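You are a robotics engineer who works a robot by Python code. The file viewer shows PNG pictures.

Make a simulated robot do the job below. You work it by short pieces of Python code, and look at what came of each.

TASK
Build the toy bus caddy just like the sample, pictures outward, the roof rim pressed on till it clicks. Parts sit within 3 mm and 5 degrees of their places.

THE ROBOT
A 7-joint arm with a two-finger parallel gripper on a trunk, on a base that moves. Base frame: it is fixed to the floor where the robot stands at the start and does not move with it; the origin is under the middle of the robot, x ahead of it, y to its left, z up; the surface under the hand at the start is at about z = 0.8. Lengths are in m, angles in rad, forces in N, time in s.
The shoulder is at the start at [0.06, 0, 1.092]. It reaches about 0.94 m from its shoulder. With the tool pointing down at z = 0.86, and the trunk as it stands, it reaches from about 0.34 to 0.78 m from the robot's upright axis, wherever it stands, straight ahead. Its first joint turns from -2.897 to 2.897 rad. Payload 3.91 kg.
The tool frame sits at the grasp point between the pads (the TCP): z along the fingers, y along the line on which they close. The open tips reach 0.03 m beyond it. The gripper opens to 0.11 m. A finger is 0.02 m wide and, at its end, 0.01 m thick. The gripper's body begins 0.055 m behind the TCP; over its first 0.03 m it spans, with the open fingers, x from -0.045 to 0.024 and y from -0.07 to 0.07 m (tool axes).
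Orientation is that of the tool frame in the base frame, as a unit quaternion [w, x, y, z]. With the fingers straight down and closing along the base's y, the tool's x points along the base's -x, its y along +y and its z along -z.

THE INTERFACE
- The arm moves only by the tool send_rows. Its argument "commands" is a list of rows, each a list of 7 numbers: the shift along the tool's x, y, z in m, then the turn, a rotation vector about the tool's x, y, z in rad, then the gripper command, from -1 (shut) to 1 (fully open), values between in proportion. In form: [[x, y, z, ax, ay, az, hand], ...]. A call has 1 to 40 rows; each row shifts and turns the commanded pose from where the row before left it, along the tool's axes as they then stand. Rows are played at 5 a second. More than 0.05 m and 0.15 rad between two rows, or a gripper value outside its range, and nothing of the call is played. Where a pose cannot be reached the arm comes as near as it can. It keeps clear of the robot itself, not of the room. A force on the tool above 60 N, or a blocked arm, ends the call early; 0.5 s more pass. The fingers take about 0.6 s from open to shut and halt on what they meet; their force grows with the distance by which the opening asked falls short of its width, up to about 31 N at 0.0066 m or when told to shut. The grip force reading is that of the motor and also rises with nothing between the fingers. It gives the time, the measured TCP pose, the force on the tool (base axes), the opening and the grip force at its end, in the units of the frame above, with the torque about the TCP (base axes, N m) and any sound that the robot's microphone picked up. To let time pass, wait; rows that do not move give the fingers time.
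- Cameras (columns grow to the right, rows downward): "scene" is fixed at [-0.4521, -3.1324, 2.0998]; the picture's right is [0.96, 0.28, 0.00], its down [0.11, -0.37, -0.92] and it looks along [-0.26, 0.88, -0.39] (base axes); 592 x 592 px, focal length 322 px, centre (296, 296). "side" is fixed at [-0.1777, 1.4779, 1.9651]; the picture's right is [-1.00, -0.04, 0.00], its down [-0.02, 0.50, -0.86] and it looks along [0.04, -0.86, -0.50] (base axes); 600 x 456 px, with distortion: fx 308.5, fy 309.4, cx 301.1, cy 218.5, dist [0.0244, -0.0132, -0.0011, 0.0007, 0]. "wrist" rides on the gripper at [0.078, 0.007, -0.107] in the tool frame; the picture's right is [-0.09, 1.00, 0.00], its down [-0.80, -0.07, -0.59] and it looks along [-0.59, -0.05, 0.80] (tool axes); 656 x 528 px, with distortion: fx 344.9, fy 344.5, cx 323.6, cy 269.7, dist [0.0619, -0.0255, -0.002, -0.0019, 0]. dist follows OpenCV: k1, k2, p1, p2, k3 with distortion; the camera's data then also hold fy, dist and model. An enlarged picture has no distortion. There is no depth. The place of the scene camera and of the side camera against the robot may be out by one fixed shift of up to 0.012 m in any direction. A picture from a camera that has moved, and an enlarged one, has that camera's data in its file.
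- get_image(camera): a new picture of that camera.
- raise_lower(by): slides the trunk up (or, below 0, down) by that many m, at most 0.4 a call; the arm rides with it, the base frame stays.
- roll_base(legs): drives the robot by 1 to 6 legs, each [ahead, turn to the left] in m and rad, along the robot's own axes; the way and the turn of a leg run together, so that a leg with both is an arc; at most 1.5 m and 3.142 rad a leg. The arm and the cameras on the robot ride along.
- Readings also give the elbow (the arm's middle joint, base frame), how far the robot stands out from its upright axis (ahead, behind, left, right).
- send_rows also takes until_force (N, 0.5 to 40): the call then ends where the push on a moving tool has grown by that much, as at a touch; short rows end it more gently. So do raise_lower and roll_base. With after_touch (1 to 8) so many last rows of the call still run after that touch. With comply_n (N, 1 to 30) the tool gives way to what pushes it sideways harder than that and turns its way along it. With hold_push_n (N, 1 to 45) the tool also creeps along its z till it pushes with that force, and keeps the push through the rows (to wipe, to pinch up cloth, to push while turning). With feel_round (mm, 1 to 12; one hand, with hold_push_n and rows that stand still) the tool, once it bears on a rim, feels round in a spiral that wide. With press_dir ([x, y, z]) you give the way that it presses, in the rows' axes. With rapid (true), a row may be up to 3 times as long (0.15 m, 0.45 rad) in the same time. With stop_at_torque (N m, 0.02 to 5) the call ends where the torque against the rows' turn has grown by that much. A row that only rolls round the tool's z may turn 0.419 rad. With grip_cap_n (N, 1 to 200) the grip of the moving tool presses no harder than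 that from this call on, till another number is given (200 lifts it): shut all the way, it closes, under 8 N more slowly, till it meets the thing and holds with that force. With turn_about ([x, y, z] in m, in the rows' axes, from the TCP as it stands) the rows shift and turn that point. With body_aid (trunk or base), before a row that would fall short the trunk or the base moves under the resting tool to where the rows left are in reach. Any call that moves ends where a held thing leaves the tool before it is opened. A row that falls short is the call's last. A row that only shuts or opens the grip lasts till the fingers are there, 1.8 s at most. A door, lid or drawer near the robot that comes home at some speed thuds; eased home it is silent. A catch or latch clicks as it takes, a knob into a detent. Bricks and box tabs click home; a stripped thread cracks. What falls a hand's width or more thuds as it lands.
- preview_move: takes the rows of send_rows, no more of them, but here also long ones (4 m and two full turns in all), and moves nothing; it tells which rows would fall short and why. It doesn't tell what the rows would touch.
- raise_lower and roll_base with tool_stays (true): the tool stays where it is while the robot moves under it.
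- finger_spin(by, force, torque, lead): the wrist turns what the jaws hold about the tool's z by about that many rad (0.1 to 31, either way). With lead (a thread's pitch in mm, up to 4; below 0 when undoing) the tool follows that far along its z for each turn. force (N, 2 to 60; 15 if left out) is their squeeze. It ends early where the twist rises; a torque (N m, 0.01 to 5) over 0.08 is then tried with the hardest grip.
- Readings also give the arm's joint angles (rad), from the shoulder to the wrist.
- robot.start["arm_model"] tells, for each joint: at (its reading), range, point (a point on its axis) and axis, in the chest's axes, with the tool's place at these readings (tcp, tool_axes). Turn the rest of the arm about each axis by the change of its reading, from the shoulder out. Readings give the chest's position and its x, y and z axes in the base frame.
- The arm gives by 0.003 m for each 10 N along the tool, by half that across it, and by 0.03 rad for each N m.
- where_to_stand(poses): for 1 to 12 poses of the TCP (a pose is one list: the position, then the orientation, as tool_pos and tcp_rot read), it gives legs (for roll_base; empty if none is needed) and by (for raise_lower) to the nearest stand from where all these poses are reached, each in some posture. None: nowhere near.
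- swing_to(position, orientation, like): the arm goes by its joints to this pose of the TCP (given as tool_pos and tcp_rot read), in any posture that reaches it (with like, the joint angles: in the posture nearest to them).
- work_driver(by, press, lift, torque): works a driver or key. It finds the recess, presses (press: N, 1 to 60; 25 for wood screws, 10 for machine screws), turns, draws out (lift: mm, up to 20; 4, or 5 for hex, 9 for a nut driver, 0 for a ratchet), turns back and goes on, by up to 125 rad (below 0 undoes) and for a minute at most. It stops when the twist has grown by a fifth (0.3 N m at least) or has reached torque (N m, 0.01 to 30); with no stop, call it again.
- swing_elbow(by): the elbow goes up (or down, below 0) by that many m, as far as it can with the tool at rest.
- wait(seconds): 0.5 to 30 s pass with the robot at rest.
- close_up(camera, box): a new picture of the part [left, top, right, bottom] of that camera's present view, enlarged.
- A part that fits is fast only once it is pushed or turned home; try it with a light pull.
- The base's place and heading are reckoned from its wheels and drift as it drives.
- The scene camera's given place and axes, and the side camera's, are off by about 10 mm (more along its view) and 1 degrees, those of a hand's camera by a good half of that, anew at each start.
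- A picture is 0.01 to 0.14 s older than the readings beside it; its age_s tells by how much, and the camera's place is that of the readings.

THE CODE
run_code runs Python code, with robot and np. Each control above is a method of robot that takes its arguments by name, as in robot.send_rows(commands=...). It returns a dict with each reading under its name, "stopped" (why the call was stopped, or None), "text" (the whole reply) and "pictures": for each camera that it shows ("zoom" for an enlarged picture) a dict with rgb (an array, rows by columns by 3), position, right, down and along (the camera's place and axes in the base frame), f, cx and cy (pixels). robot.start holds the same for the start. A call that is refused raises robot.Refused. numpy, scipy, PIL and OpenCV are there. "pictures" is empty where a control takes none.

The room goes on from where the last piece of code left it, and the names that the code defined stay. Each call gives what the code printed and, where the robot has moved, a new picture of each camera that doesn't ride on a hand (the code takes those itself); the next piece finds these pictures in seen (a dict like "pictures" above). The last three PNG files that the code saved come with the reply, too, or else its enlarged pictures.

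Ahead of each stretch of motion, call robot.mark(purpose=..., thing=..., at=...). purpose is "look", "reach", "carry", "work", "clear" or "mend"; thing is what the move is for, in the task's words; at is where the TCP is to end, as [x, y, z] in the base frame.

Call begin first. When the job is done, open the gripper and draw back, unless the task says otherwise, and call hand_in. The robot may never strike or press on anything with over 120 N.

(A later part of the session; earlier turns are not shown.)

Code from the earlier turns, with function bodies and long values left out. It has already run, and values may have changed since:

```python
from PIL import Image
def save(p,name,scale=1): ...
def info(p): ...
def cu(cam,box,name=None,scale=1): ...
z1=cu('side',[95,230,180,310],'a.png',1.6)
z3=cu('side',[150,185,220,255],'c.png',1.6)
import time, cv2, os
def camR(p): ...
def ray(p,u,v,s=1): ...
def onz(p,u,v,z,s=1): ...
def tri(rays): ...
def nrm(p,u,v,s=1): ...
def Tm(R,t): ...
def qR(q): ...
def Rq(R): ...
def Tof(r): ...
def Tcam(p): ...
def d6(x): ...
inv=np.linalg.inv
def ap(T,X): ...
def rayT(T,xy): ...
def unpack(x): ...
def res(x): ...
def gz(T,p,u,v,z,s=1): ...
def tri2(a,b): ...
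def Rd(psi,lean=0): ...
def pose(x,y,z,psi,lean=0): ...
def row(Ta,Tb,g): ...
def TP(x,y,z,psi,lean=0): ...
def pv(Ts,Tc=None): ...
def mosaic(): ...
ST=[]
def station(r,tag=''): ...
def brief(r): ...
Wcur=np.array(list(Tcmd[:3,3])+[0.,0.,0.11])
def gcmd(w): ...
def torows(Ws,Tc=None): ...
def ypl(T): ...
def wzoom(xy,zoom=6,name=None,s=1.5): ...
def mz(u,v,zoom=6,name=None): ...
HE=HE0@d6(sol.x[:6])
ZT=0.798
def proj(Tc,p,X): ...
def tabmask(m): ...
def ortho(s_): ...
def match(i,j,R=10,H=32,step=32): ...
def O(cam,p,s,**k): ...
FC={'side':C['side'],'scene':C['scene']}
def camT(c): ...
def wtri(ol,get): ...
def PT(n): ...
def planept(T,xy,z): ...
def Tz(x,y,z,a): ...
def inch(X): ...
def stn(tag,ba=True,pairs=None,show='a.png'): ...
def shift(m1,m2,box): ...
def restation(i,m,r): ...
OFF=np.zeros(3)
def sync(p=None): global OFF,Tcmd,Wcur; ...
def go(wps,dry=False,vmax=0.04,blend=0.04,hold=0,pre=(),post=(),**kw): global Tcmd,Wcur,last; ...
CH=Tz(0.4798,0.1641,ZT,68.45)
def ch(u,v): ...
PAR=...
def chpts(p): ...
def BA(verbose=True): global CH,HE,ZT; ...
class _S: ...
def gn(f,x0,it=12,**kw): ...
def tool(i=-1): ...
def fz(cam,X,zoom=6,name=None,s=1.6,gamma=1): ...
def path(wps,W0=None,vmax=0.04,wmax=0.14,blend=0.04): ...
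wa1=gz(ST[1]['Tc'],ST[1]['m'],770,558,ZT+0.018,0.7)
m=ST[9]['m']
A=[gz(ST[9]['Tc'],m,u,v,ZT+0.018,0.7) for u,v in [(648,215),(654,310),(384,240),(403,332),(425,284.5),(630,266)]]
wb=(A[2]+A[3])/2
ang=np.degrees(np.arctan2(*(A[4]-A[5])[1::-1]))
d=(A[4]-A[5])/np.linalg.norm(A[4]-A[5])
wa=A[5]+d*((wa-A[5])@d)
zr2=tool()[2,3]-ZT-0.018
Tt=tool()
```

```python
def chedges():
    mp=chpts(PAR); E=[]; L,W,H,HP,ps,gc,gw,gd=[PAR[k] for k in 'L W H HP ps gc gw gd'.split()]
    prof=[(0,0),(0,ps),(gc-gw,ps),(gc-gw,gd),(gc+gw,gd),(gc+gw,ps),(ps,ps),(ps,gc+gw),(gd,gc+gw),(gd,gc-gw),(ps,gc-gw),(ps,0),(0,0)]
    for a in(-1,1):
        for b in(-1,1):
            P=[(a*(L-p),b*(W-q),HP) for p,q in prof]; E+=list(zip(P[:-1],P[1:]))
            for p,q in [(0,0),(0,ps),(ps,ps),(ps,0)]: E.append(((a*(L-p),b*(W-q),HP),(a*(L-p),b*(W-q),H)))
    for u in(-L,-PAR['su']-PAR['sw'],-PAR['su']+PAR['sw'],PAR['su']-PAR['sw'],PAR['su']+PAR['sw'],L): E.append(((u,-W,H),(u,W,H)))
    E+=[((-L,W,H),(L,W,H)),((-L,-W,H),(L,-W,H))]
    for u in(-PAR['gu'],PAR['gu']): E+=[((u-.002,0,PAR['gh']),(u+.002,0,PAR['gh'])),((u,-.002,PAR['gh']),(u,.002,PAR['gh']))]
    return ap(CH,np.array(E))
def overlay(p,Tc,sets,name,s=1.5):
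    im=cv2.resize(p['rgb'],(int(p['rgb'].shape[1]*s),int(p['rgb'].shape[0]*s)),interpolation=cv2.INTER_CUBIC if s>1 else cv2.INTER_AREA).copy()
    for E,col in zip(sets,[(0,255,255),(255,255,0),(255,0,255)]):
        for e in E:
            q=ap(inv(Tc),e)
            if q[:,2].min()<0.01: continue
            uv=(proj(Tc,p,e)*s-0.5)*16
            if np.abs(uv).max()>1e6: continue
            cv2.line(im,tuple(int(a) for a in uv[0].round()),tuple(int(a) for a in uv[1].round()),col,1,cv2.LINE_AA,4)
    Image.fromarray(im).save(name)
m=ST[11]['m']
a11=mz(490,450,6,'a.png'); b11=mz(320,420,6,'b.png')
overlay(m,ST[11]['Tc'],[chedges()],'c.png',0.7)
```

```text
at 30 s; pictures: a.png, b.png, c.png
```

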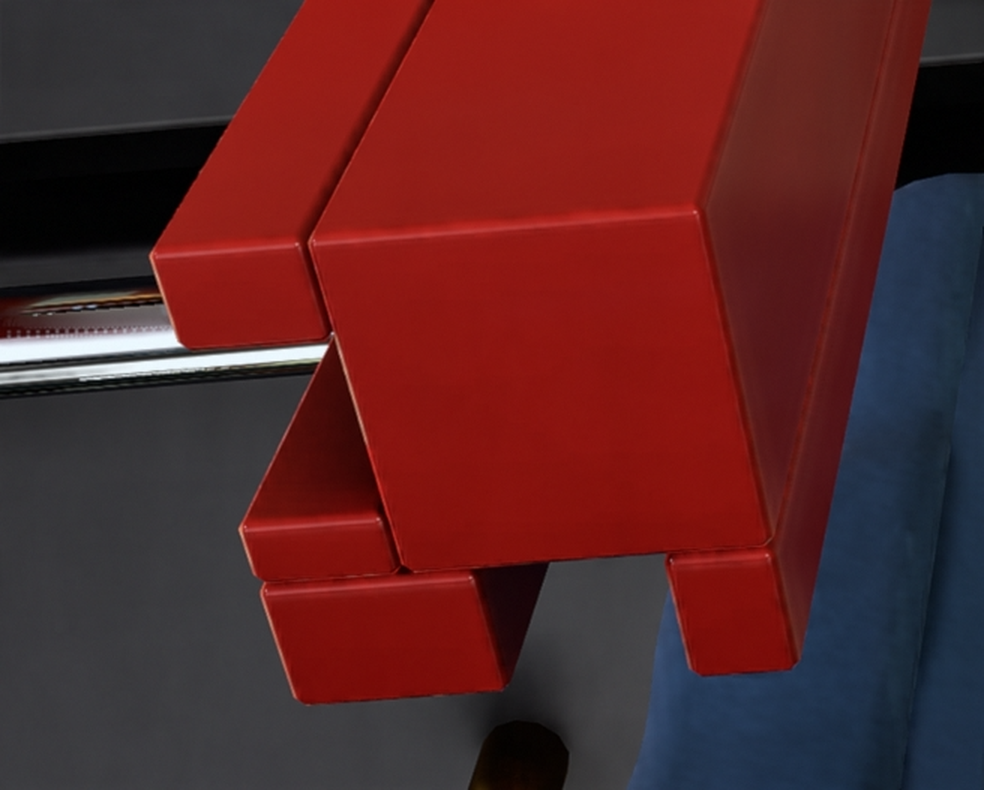

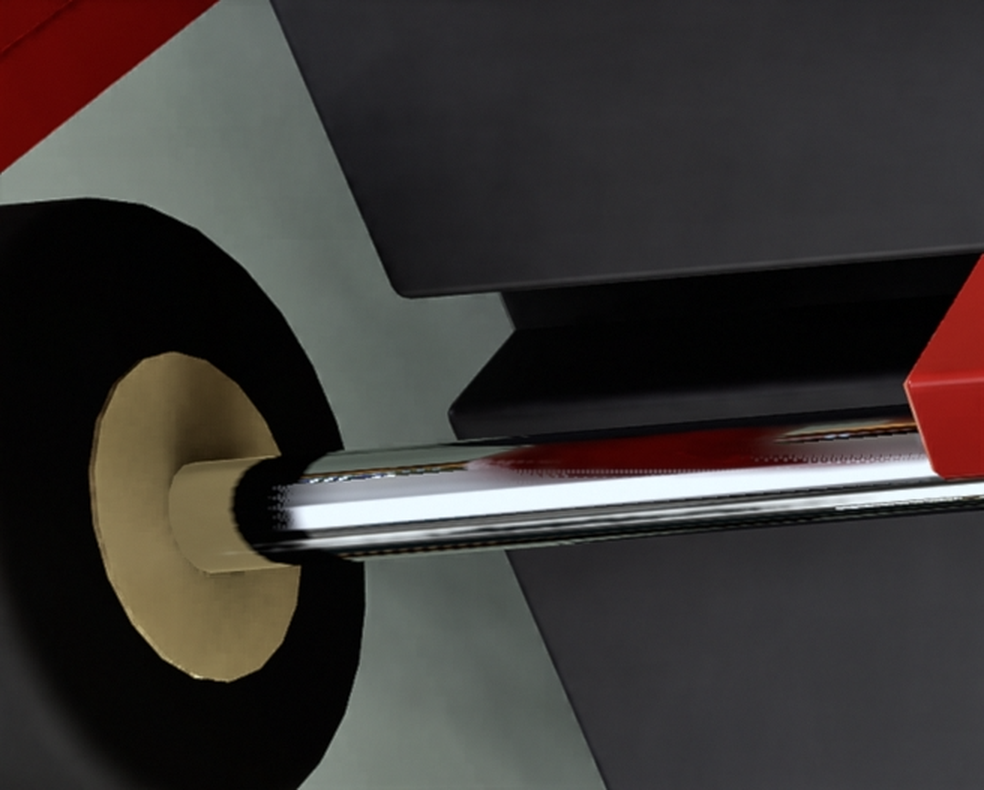

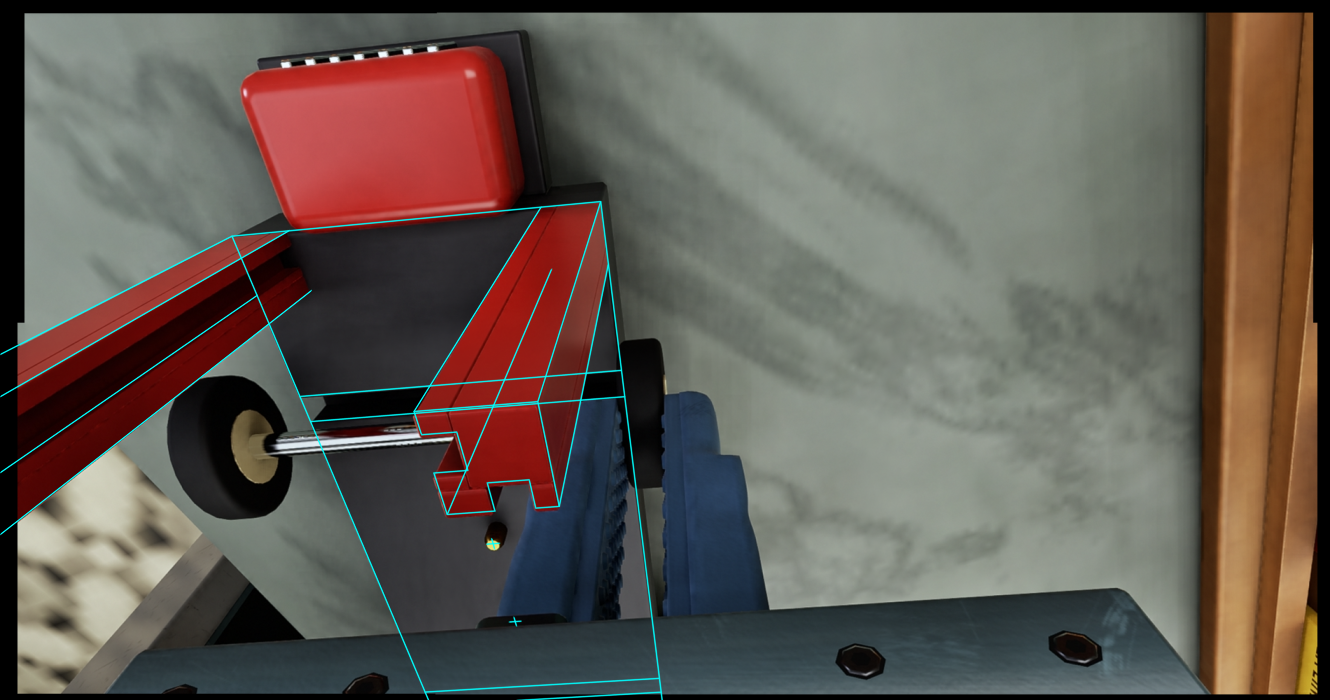

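```python
O(11,a11,1.5,FRa=(698,212),FRb=(149,256),FRc=(297,705),FRd=(799,669),FRe1=(181,350),FRe2=(238,526),FRs1=(693,677),FRs2=(507,691),FRk=(401,572))
O(11,b11,1.5,f4=(399,299),f3=(446,411)); O(11,m,0.7,g2=(493,544.5),FRa0=(600,202),FRb0=(540,208))
BA(); Tt=tool(); print('tool in chassis',inch(Tt[:3,3]),ypl(Tt)); print({k:round(float(v)*1000,2) for k,v in PAR.items()})
rod=[gz(HE,b11,u,v,zr2,1.5) for u,v in [(350,450),(356,560),(900,405),(905,516)]]; print(rod, gz(HE,b11,196,517,zr2,1.5))
print(inch(ap(Tt,(rod[0]+rod[1])/2)),inch(ap(Tt,(rod[2]+rod[3])/2)))
sync(Tt[:3,3])
```

```text
rms [0.42, 1.11, 0.66, 0.86] HE [ 0.0758  0.0097 -0.1124] [-0.0065  0.0004 -0.0012] ZT 0.7996 sd [0.17 0.2  0.38 0.46 0.73 0.88 0.47]
[[ 0.07  0.6  -0.29 -0.3   0.4   2.21]
 [ 0.08 -0.55 -0.25 -0.43 -0.04  2.16]
 [ 0.43  0.28 -0.99  0.27 -3.02 -2.11]]
CH [0.4794 0.164  0.7996] 68.33877198286527
tool in chassis [ 61.631  -50.522   88.4958] [-111.6409   -0.0785   -0.0488]
{'cx': 479.42, 'cy': 163.97, 'ca': 1192.74, 'L': 104.71, 'W': 43.86, 'ps': 13.85, 'H': 25.4, 'HP': 130.45, 'su': 59.8, 'sw': 3.78, 'gu': 15.98, 'gh': 33.7, 'gc': 5.39, 'gw': 2.58, 'gd': 9.83, 'sb': 13.04}
[array([ 0.0035, -0.0867,  0.0397]), array([-0.0032, -0.0891,  0.0397]), array([ 0.0035, -0.0561,  0.0397]), array([-0.0031, -0.0578,  0.0397])] [ 0.0002 -0.0968  0.0397]
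[61.6789 37.3117 48.7484] [61.7728  6.3809 48.7747]
OFF mm [-0.5655  1.0474  0.2716]
at 30 s; pictures: none, as the robot has not moved
```

```python
go([ch(60.0,-50.9)+[0.881,-111.66,0,0],ch(60.0,-50.9)+[0.871,-111.66,0,0]],vmax=0.008,hold=1,until_force=4)
i=stn('front slot low2'); Tt=tool(); print('tool in chassis',inch(Tt[:3,3]),ypl(Tt)); print(inch(ap(Tt,(rod[0]+rod[1])/2)),inch(ap(Tt,(rod[2]+rod[3])/2)))
```

```text
{'stopped': None, 't': 30.8, 'tool_pos': [0.5497, 0.2, 0.8711], 'tcp_rot': [0.001, 0.827, 0.563, 0.001], 'contact_force': [0.1, 0.5, -1.1], 'torque': [0.0, -0.01, -0.04], 'grip_width': 0.009, 'gripper_force': 31.2} []
rows 5 err mm [ 0.829  -0.9404  0.1   ] ypl [-111.508     0.0302   -0.1591] [-0.731, 0.646, -0.302, 2.086, 0.407, 0.466, 2.066] [-0.537, 0.073]
station 12 [(11, 41, [0.82, -0.17]), (2, 36, [0.11, -0.19]), (5, 22, [0.05, -0.43]), (0, 24, [0.11, -0.18])]
rms [0.42, 1.11, 0.67, 0.83] HE [ 0.0758  0.0097 -0.1124] [-0.0067  0.0003 -0.0012] ZT 0.7996 sd [0.17 0.2  0.37 0.44 0.69 0.84 0.43]
[[ 0.08 -0.55 -0.27 -0.43 -0.04  1.95]
 [ 0.31  0.29 -0.99  0.07 -2.69 -2.4 ]
 [ 0.08 -0.03 -0.05  0.39 -1.01  0.61]]
CH [0.4794 0.1639 0.7996] 68.34078185474867
tool in chassis [ 59.5772 -51.9664  71.5104] [-111.5428   -0.0276   -0.1368]
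[59.5132 35.8061 31.6283] [59.6589  4.8757 31.7021]
at 31 s; pictures: scene, side, a.png
```

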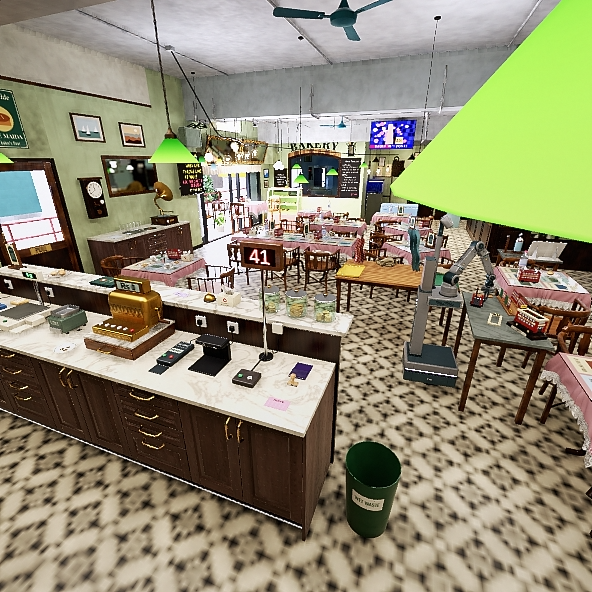

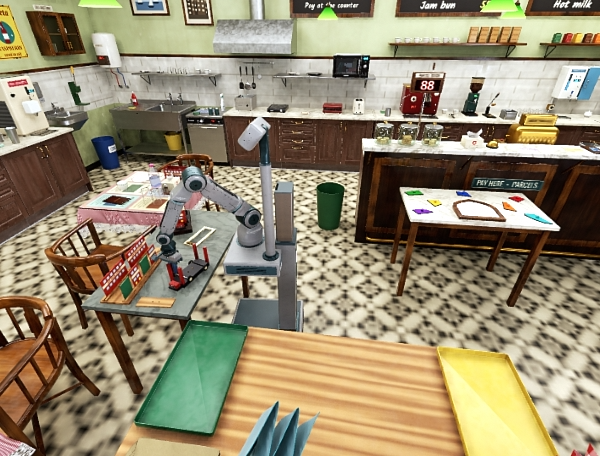

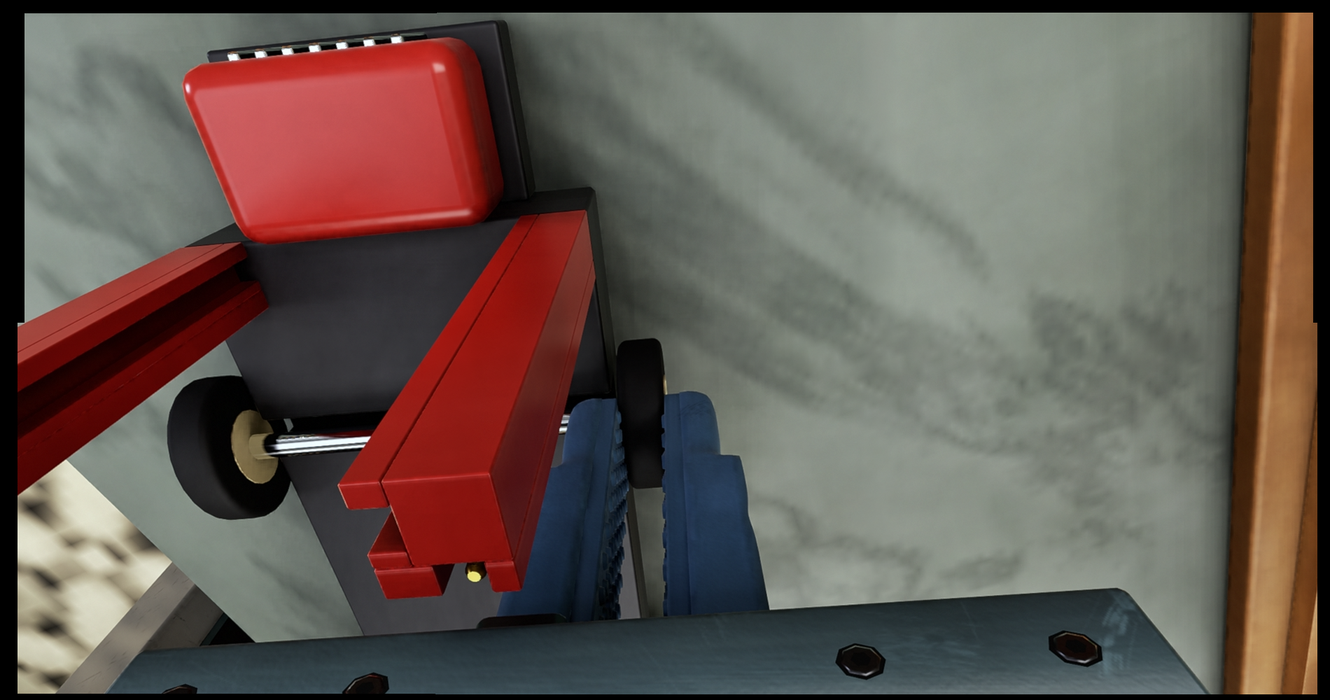

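```python
sync(Tt[:3,3])
go([ch(59.8,-51.1)+[0.8583,-111.7,0,0]],vmax=0.005,hold=1,until_force=4)
i=stn('front slot in',ba=True); Tt=tool(); print('tool in chassis',inch(Tt[:3,3]),ypl(Tt)); print(inch(ap(Tt,(rod[0]+rod[1])/2)),inch(ap(Tt,(rod[2]+rod[3])/2)))
F=[gz(FC['side'],z1,u,v,ZT+0.006,1.6) for u,v in [(513,604),(824,618),(780,697),(462,684),(615,647),(672,650)]]; print(F)
```

```text
OFF mm [0.2672 0.1872 0.4177]
{'stopped': None, 't': 32.2, 'tool_pos': [0.5493, 0.2003, 0.8576], 'tcp_rot': [0.0, 0.829, 0.56, -0.001], 'contact_force': [-0.1, 1.2, -0.2], 'torque': [0.05, 0.03, -0.1], 'grip_width': 0.009, 'gripper_force': 31.4} []
rows 6 err mm [ 0.3193 -0.3071 -0.7   ] ypl [-111.921    -0.0949    0.0641] [-0.714, 0.672, -0.281, 2.087, 0.426, 0.435, 2.053] [-0.537, 0.073]
station 13 [(12, 37, [0.79, 0.1]), (11, 36, [1.6, -0.01]), (2, 31, [0.89, -0.09]), (5, 17, [0.7, -0.35])]
rms [0.42, 1.11, 0.64, 0.92] HE [ 0.0758  0.0097 -0.1124] [-0.0065  0.0003 -0.001 ] ZT 0.7995 sd [0.17 0.2  0.36 0.44 0.68 0.83 0.42]
[[ 0.52  0.44 -0.94  0.19 -2.91 -2.15]
 [ 0.3   0.15  0.01  0.68 -1.6   0.9 ]
 [-0.38 -0.92 -0.38 -0.62  2.37 -2.08]]
CH [0.4795 0.164  0.7995] 68.32572069590799
tool in chassis [ 59.1348 -50.5078  58.4809] [-111.8015    0.0412    0.0286]
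[59.492  37.3789 18.8525] [59.5062  6.448  18.8371]
[array([0.6681, 0.3528, 0.8055]), array([0.4909, 0.3551, 0.8055]), array([0.492 , 0.4134, 0.8055]), array([0.667 , 0.4123, 0.8055]), array([0.5968, 0.3819, 0.8055]), array([0.5647, 0.3826, 0.8055])]
at 32 s; pictures: scene, side, a.png
```

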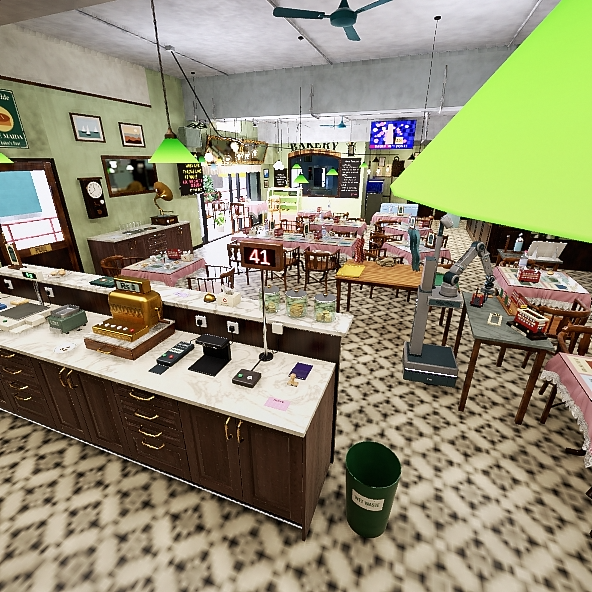

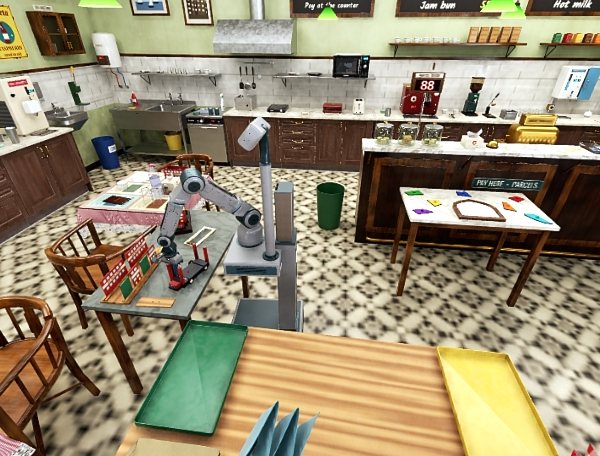

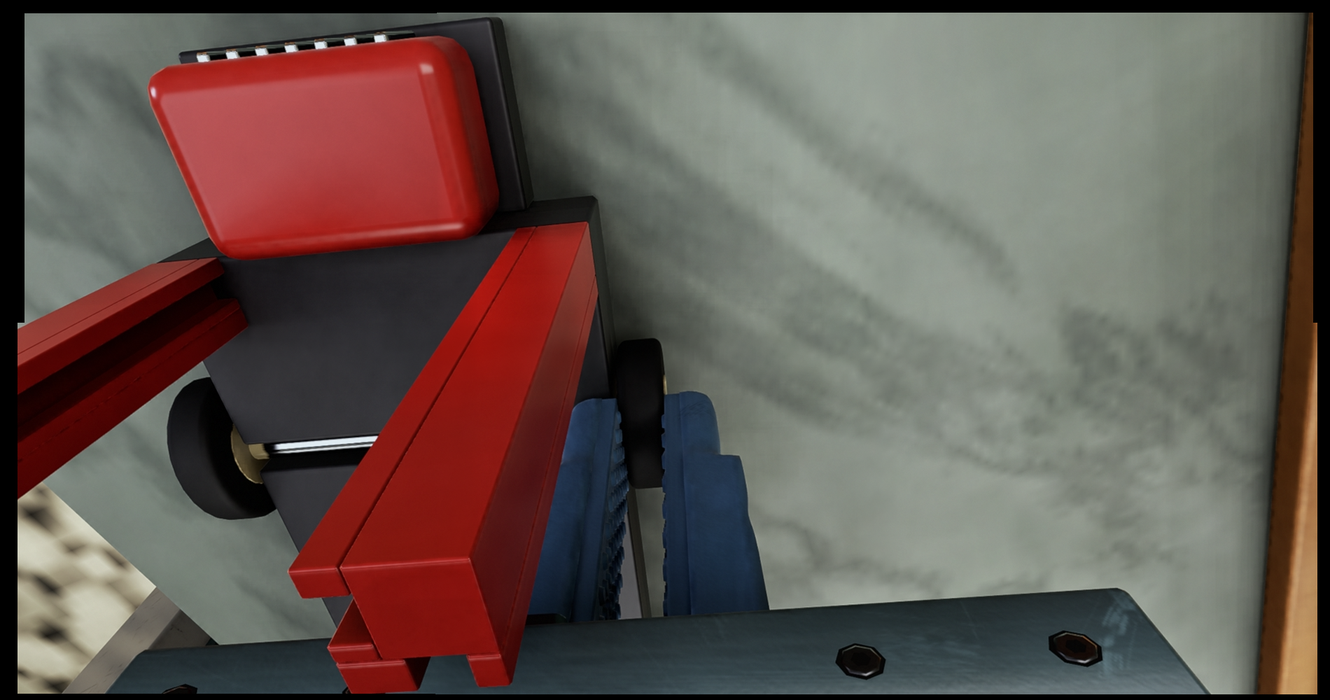

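```python
sync(tool()[:3,3])
robot.mark(purpose='clear',thing='second axle',at=ch(57,-51)+[0.90])
go([ch(57,-51)+[0.90,-111.7,0,0.035]],pre=[0.024,0.03],vmax=0.03)
robot.mark(purpose='reach',thing='floor board',at=[0.580,0.383,0.831])
go([ch(57,-53)+[1.0,-108,0,0.06],[0.580,0.383,0.985,-0.6,0,0.09]])
stn('over floor')
```

```text
OFF mm [-0.4045 -0.1268  0.0995]
{'stopped': None, 't': 34.4, 'tool_pos': [0.5476, 0.1983, 0.901], 'tcp_rot': [0.0, 0.827, 0.563, 0.0], 'contact_force': [-0.2, 0.2, -0.5], 'torque': [0.01, 0.03, 0.03], 'grip_width': 0.0358, 'gripper_force': 0.0} []
rows 7 err mm [-0.378   0.1726  1.    ] ypl [-111.508    0.       0.   ] [-0.761, 0.576, -0.344, 2.096, 0.377, 0.527, 2.084] [-0.537, 0.073]
{'stopped': None, 't': 38.6, 'tool_pos': [0.5791, 0.3825, 0.9848], 'tcp_rot': [0.0, 0.005, 1.0, -0.001], 'contact_force': [-0.8, -0.1, -0.4], 'torque': [0.0, 0.03, 0.01], 'grip_width': 0.0908, 'gripper_force': 0.0} []
rows 19 err mm [-0.9 -0.5 -0.2] ypl [-0.573  -0.0006  0.1146] [-0.712, 0.656, 0.049, 1.559, -0.038, 0.93, 0.785] [-0.537, 0.073]
station 14 [(11, 22, [1.06, -0.43]), (12, 22, [0.14, -0.29]), (13, 20, [-0.55, -0.39]), (2, 22, [0.28, -0.53])]
rms [0.41, 1.11, 0.64, 0.9] HE [ 0.0758  0.0097 -0.1124] [-0.0066  0.0003 -0.0009] ZT 0.7995 sd [0.16 0.2  0.35 0.41 0.59 0.72 0.4 ]
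[[ 0.3   0.14 -0.03  0.81 -1.47  0.88]
 [-0.4  -0.93 -0.41 -0.55  2.55 -2.21]
 [-0.02  0.04  0.18 -0.29 -0.29  0.3 ]]
CH [0.4795 0.164  0.7995] 68.32694209922644
at 39 s; pictures: scene, side, a.png
```

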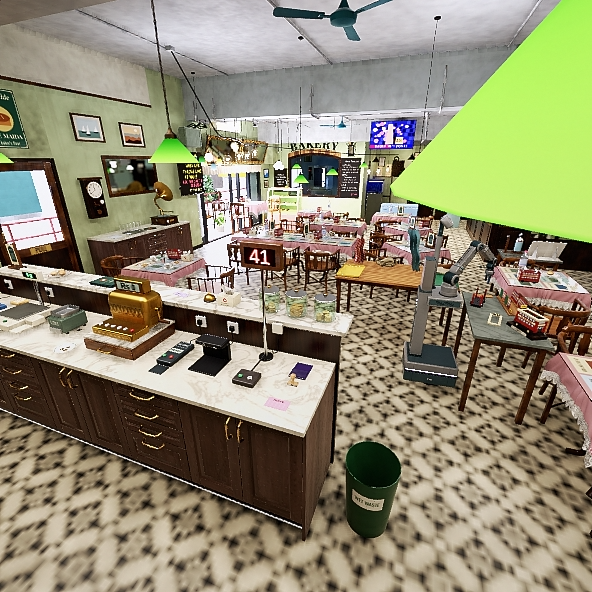

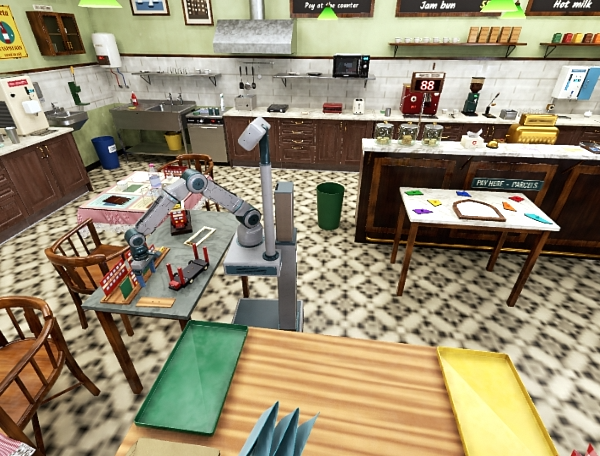

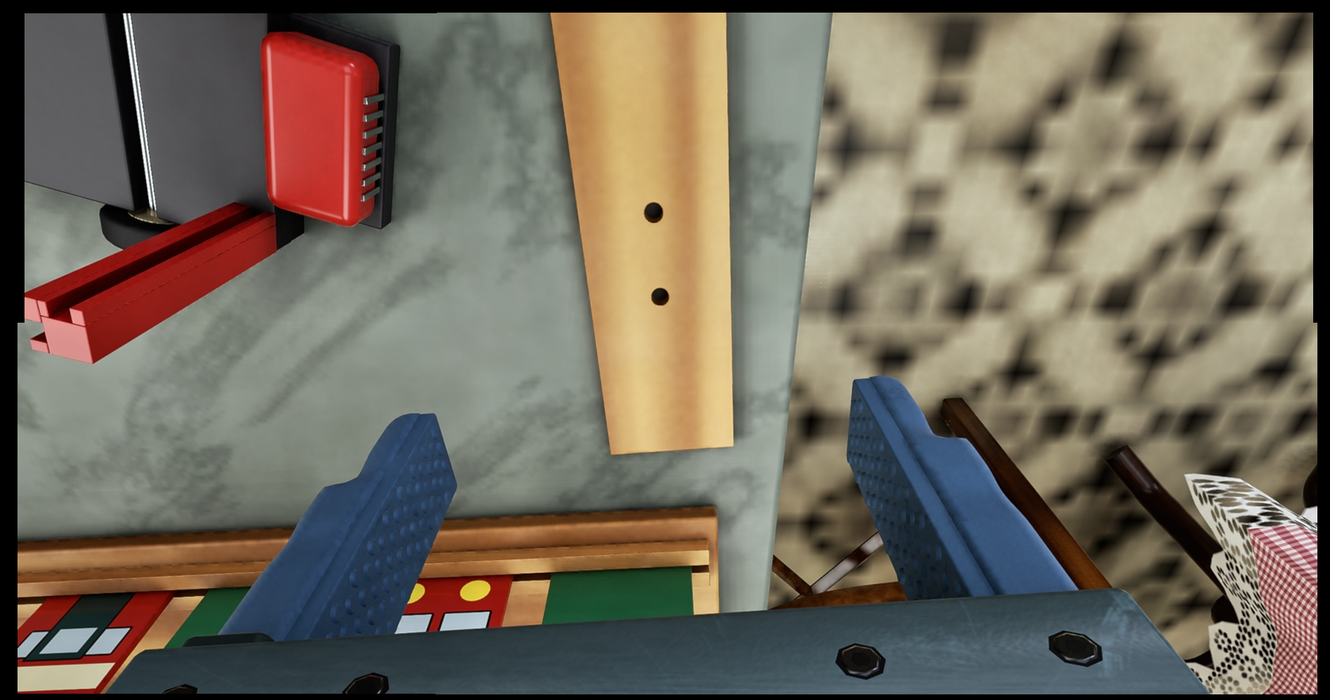

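```python
a14=mz(655,255,6,'a.png'); b14=fz('side',[0.56,0.36,0.81],8,'b.png'); c14=fz('scene',[0.6,0.38,0.81],16,'c.png')
m=ST[14]['m']; Tc=ST[14]['Tc']
F=[gz(Tc,m,u,v,ZT+0.006,0.7) for u,v in [(611,454),(733,446),(551,15),(726,15),(653.5,212),(660,296.5)]]; print(F)
```

```text
[array([0.6665, 0.354 , 0.8055]), array([0.6677, 0.4119, 0.8055]), array([0.4993, 0.357 , 0.8055]), array([0.5049, 0.4149, 0.8055]), array([0.5627, 0.3849, 0.8055]), array([0.595 , 0.3843, 0.8055])]
at 39 s; pictures: a.png, b.png, c.png
```

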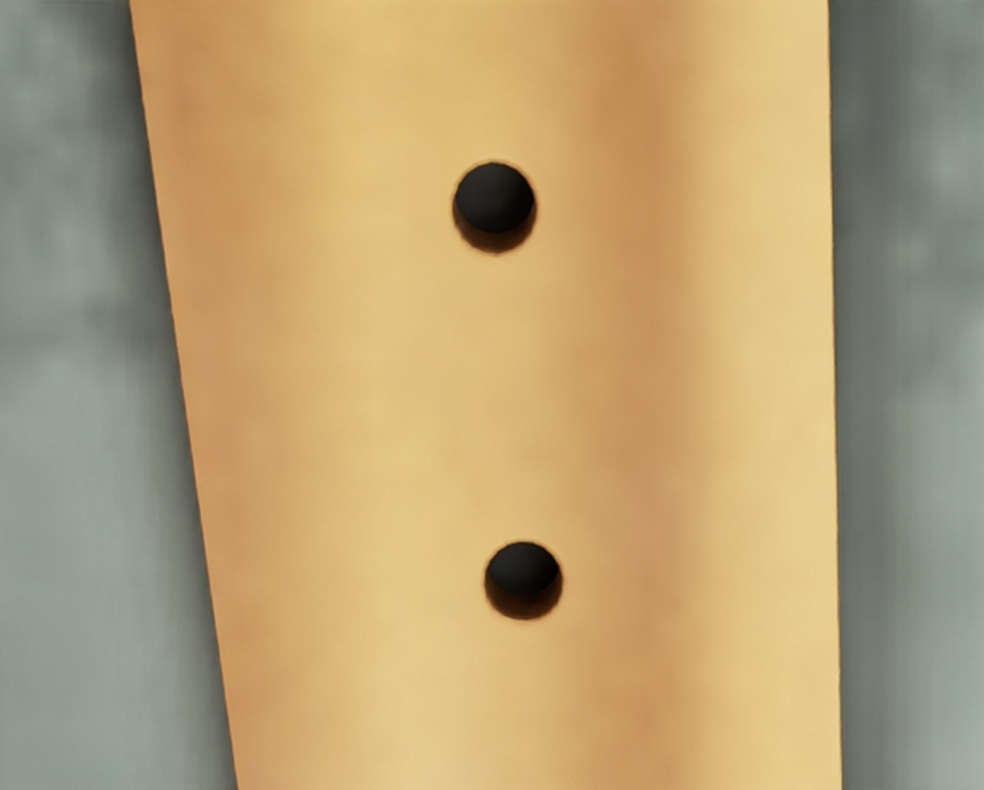

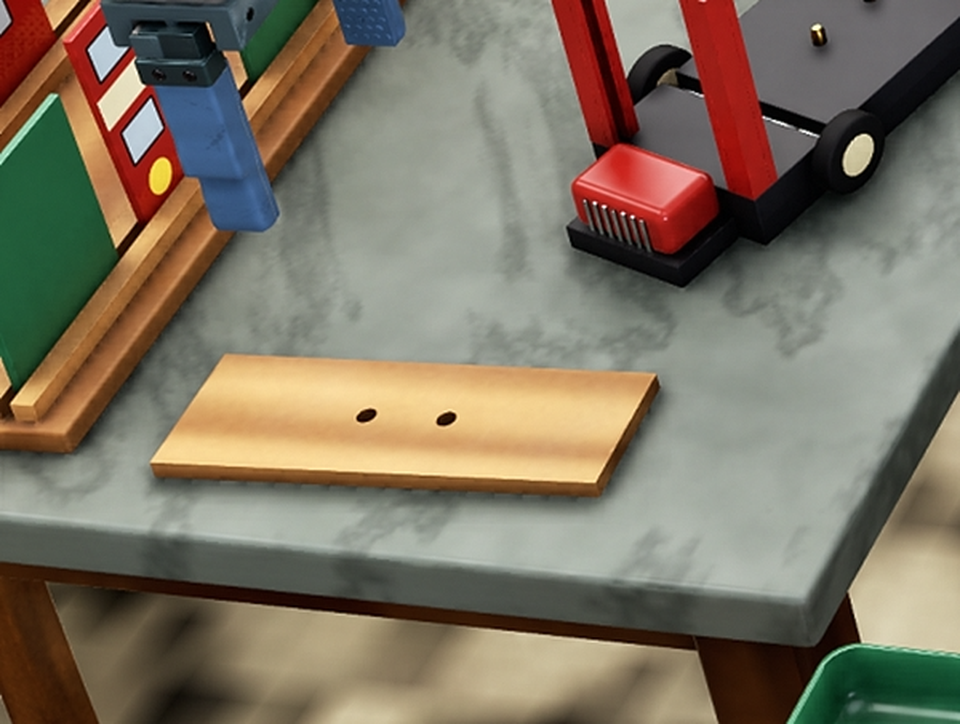

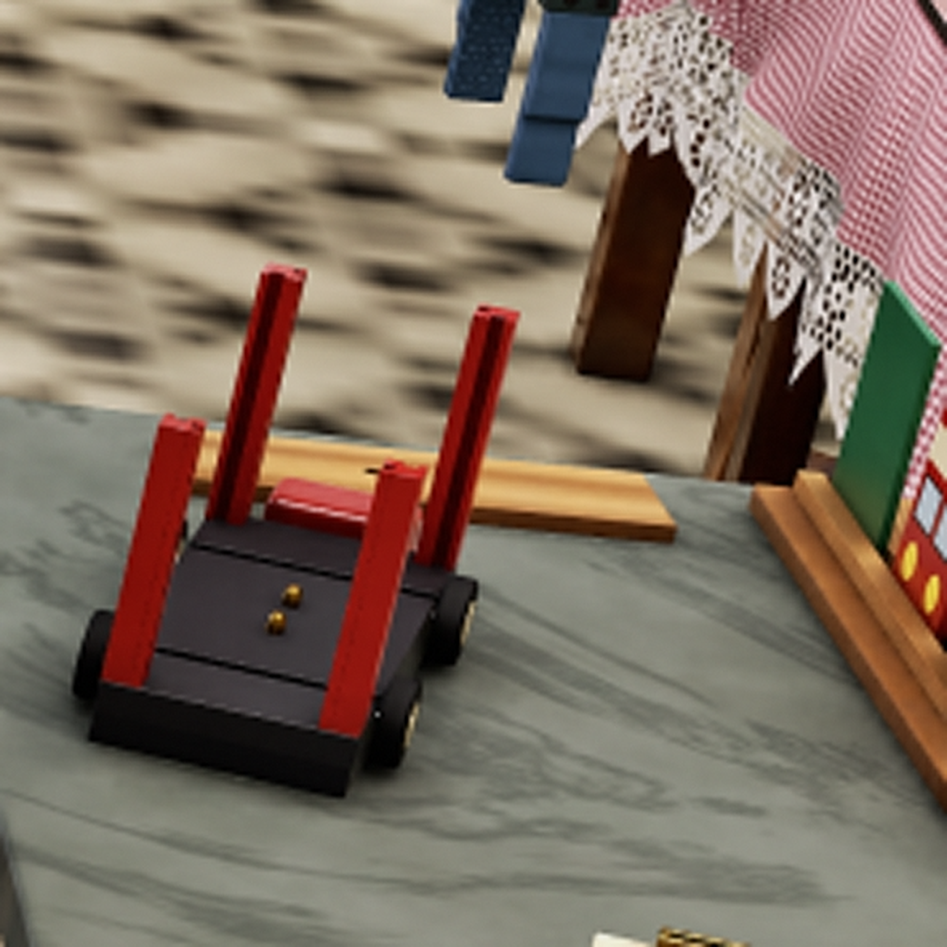

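```python
for th in (0.006,0.007,0.008): print(th,(gz(Tc,a14,524,620,ZT+th,1.5)-gz(Tc,a14,524,596,ZT,1.5))*1000,(gz(FC['side'],b14,596,482,ZT+th,1.6)-gz(FC['side'],b14,600,497,ZT,1.6))*1000,(gz(FC['scene'],c14,677,525,ZT+th,1.6)-gz(FC['scene'],c14,674,541,ZT,1.6))*1000)
th=0.008
h=[gz(Tc,a14,u,v,ZT+th,1.5) for u,v in [(494.5,207.5),(524,581),(453,208),(536,208)]]; F=[gz(Tc,m,u,v,ZT+th,0.7) for u,v in [(611,454),(733,446),(551,15),(726,15)]]
bc=(h[0]+h[1])/2; ang=np.mean([np.degrees(np.arctan2(*(F[0]-F[2])[1::-1])),np.degrees(np.arctan2(*(F[1]-F[3])[1::-1]))]); print(bc,ang,np.linalg.norm(h[0]-h[1]),np.linalg.norm(h[2]-h[3]),np.linalg.norm(F[0]-F[1]),np.linalg.norm((F[0]+F[1])/2-bc))
def setoff(o): sync(Wcur[:3]+np.array(o)/1000-OFF)
setoff([-0.4,-0.2,0.3])
go([[bc[0],bc[1],0.8312,ang,0,0.078]],post=[0.064,0.05,0.04,0.04])
stn('grip floor'); print(tool()[:3,3])
```

```text
0.006 [ 0.3008 -0.0271  6.    ] [ 1.0764 -1.9252  6.    ] [0.4417 2.546  6.    ]
0.007 [-0.0261  0.0044  7.    ] [ 0.4912 -1.0091  7.    ] [-0.4186 -0.1476  7.    ]
0.008 [-0.353   0.0359  8.    ] [-0.0939 -0.093   8.    ] [-1.2789 -2.8413  8.    ]
[0.5785 0.3847 0.8075] -1.051585076040015 0.03189564314354879 0.0071402775588038925 0.05748722507265217 0.08747790208825887
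OFF mm [-0.4 -0.2  0.3]
{'stopped': None, 't': 41.6, 'tool_pos': [0.577, 0.3854, 0.8299], 'tcp_rot': [0.0, 0.012, 1.0, 0.001], 'contact_force': [-0.2, -0.1, 0.8], 'torque': [-0.02, -0.05, 0.02], 'grip_width': 0.0567, 'gripper_force': 31.1} ['mean force: [-0.02, -0.17, 0.5]']
rows 11 err mm [-1.4932  0.7413 -1.3   ] ypl [-1.375   0.0014 -0.1146] [-0.728, 0.916, 0.033, 1.585, -0.044, 0.642, 0.805] [-0.537, 0.073]
station 15 [(14, 1, [-0.55, 1.04])]
rms [0.41, 1.11, 0.64, 0.87] HE [ 0.0758  0.0097 -0.1124] [-0.0066  0.0003 -0.0009] ZT 0.7995 sd [0.16 0.2  0.35 0.41 0.59 0.72 0.4 ]
[[-0.4  -0.93 -0.41 -0.55  2.55 -2.21]
 [-0.02  0.04  0.18 -0.29 -0.29  0.3 ]
 [ 0.    0.    0.    0.    0.    0.  ]]
CH [0.4795 0.164  0.7995] 68.32693982680541
[0.577  0.3854 0.8299]
at 42 s; pictures: scene, side, a.png
```

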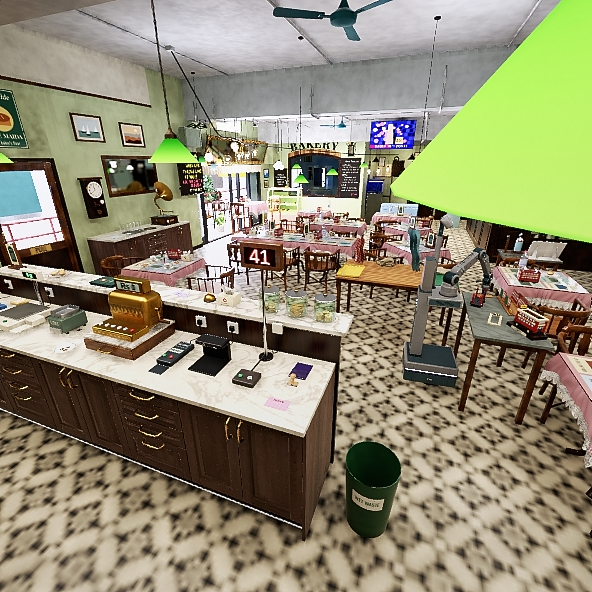

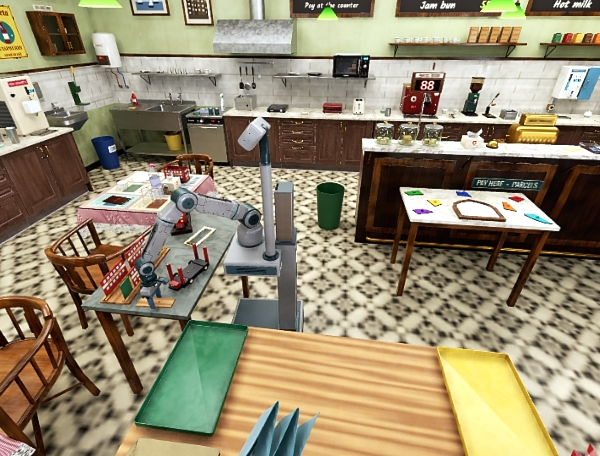

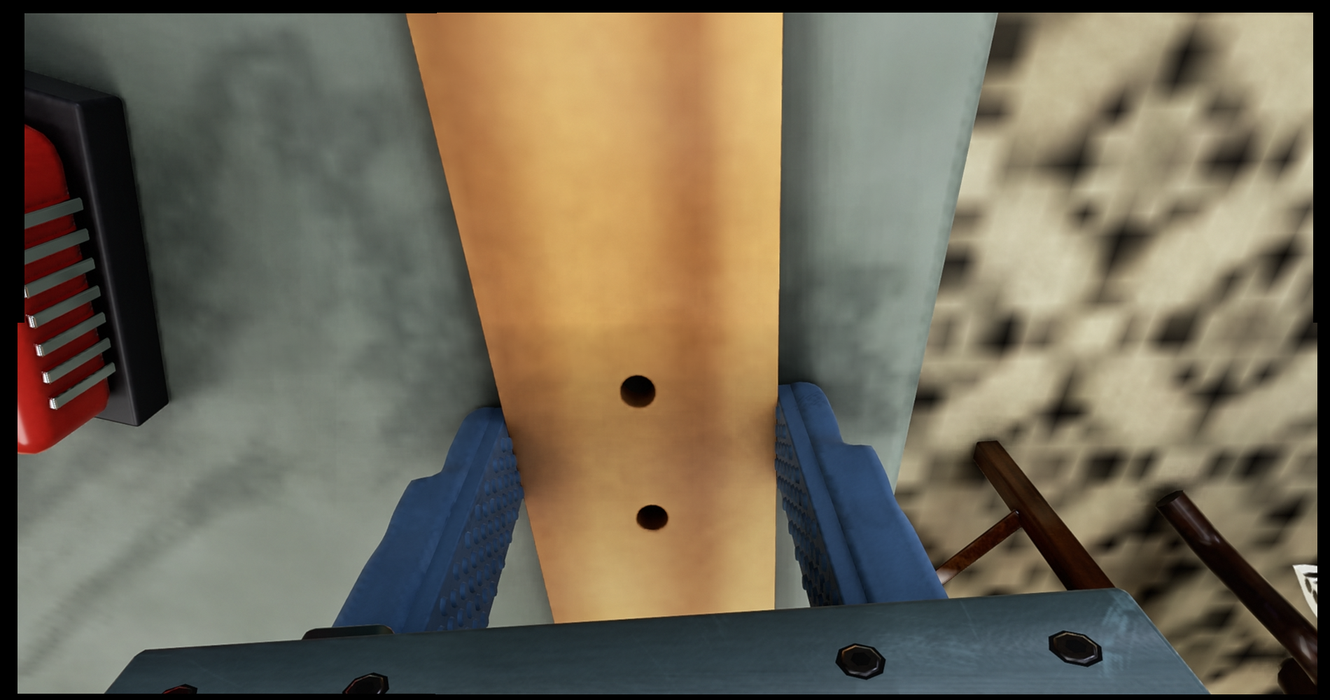

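```python
m=ST[15]['m']; a15=mz(645,455,6,'b.png')
def blobs(p,thr,minarea=300):
    R=p['rgb'][...,0].astype(float); G=p['rgb'][...,1].astype(float); k=(G<thr).astype(np.uint8)
    cs,_=cv2.findContours(k,cv2.RETR_EXTERNAL,cv2.CHAIN_APPROX_NONE); return [c[:,0,:]+0.5 for c in cs if cv2.contourArea(c)>minarea]
for zb in (0.0224,0.0234,0.0244):
    H_=[]
    for c in blobs(a15,90):
        X=np.array([gz(HE,a15,u,v,zb) for u,v in c])[:,:2]; s=np.linalg.lstsq(np.c_[2*X,np.ones(len(X))],(X**2).sum(1),rcond=None)[0]; H_.append(np.r_[s[:2],2*np.sqrt(s[2]+s[0]**2+s[1]**2)])
    E=[gz(HE,m,u,v,zb,0.7)[:2] for u,v in [(407,15),(553,620),(783,15),(775,605)]]
    print(zb,(np.array(H_)*1000).round(2).tolist(),(np.array(E)*1000).round(2).tolist())
```

```text
0.0224 [[-17.56, 0.08, 7.37], [0.53, -26.4, 14.65], [14.39, 0.05, 7.34]] [[79.51, -28.91], [-47.8, -28.91], [74.49, 28.7], [-47.5, 29.06]]
0.0234 [[-18.26, 0.01, 7.43], [-0.03, -26.67, 14.76], [13.94, -0.03, 7.4]] [[79.53, -29.2], [-48.72, -29.2], [74.48, 28.84], [-48.42, 29.21]]
0.0244 [[-18.95, -0.06, 7.48], [-0.59, -26.93, 14.87], [13.48, -0.1, 7.45]] [[79.56, -29.48], [-49.64, -29.48], [74.47, 28.99], [-49.33, 29.35]]
at 42 s; pictures: b.png
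```

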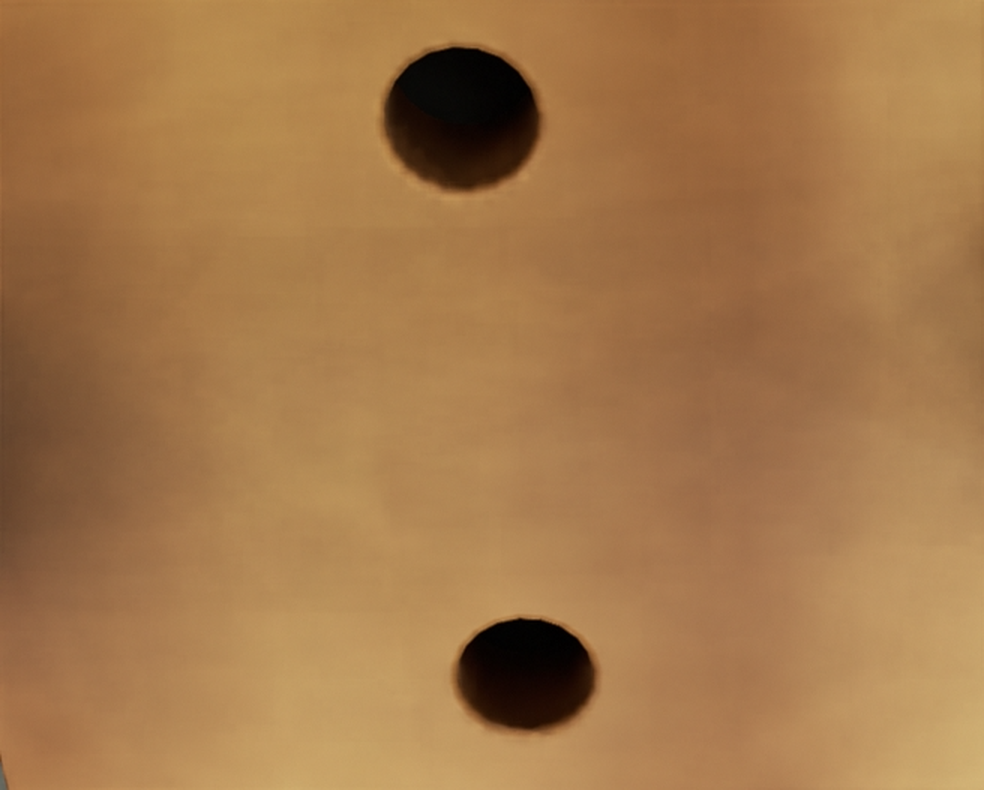

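```python
holes=np.array([[0.0143,0,0.0226],[-0.0177,0,0.0226]])
robot.mark(purpose='carry',thing='floor board',at=ch(-1.7,0)+[0.856])
go([[Wcur[0],Wcur[1]-0.005,1.01,4,0,0.04],ch(-1.7,0)+[1.01,68.33,0,0.04],ch(-1.7,0)+[0.975,68.33,0,0.04]])
i=stn('floor above'); Tt=tool(); print('tool in chassis',inch(Tt[:3,3]),ypl(Tt),inch(ap(Tt,holes))); overlay(ST[i]['m'],ST[i]['Tc'],[chedges()],'a.png',0.7)
print(shift(ST[15]['m'],ST[i]['m'],[840,500,1000,800]))
```

```text
{'stopped': None, 't': 45.1, 'tool_pos': [0.4784, 0.162, 0.9732], 'tcp_rot': [0.0, -0.561, 0.828, 0.0], 'contact_force': [0.0, 0.4, -1.0], 'torque': [0.02, 0.0, 0.02], 'grip_width': 0.0567, 'gripper_force': 30.8} []
rows 16 err mm [-0.4954 -0.3971 -1.8   ] ypl [68.2381  0.      0.    ] [-0.229, 0.253, 0.274, 2.318, -0.122, 0.585, -0.595] [-0.537, 0.073]
station 16 [(5, 46, [0.76, -0.45]), (2, 51, [0.81, -0.23]), (1, 48, [0.79, -0.24]), (11, 35, [1.68, -0.24])]
rms [0.41, 1.12, 0.64, 0.86] HE [ 0.0758  0.0097 -0.1124] [-0.0067  0.0002 -0.0008] ZT 0.7996 sd [0.16 0.2  0.35 0.4  0.58 0.7  0.4 ]
[[-0.12  0.    0.18 -0.33 -0.33  0.34]
 [-0.   -0.    0.    0.   -0.   -0.  ]
 [ 0.29  0.64 -0.    0.17 -0.2  -0.29]]
CH [0.4796 0.164  0.7996] 68.31259636200917
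tool in chassis [ -2.598    1.006  173.6532] [68.255  -0.0114  0.0096] [[-16.8935   1.0166 151.0503]
 [ 15.1065   0.9845 151.0567]]
((0.4464754235243049, -0.02826174972329909), 0.8708297975063324)
at 45 s; pictures: scene, side, a.png
```

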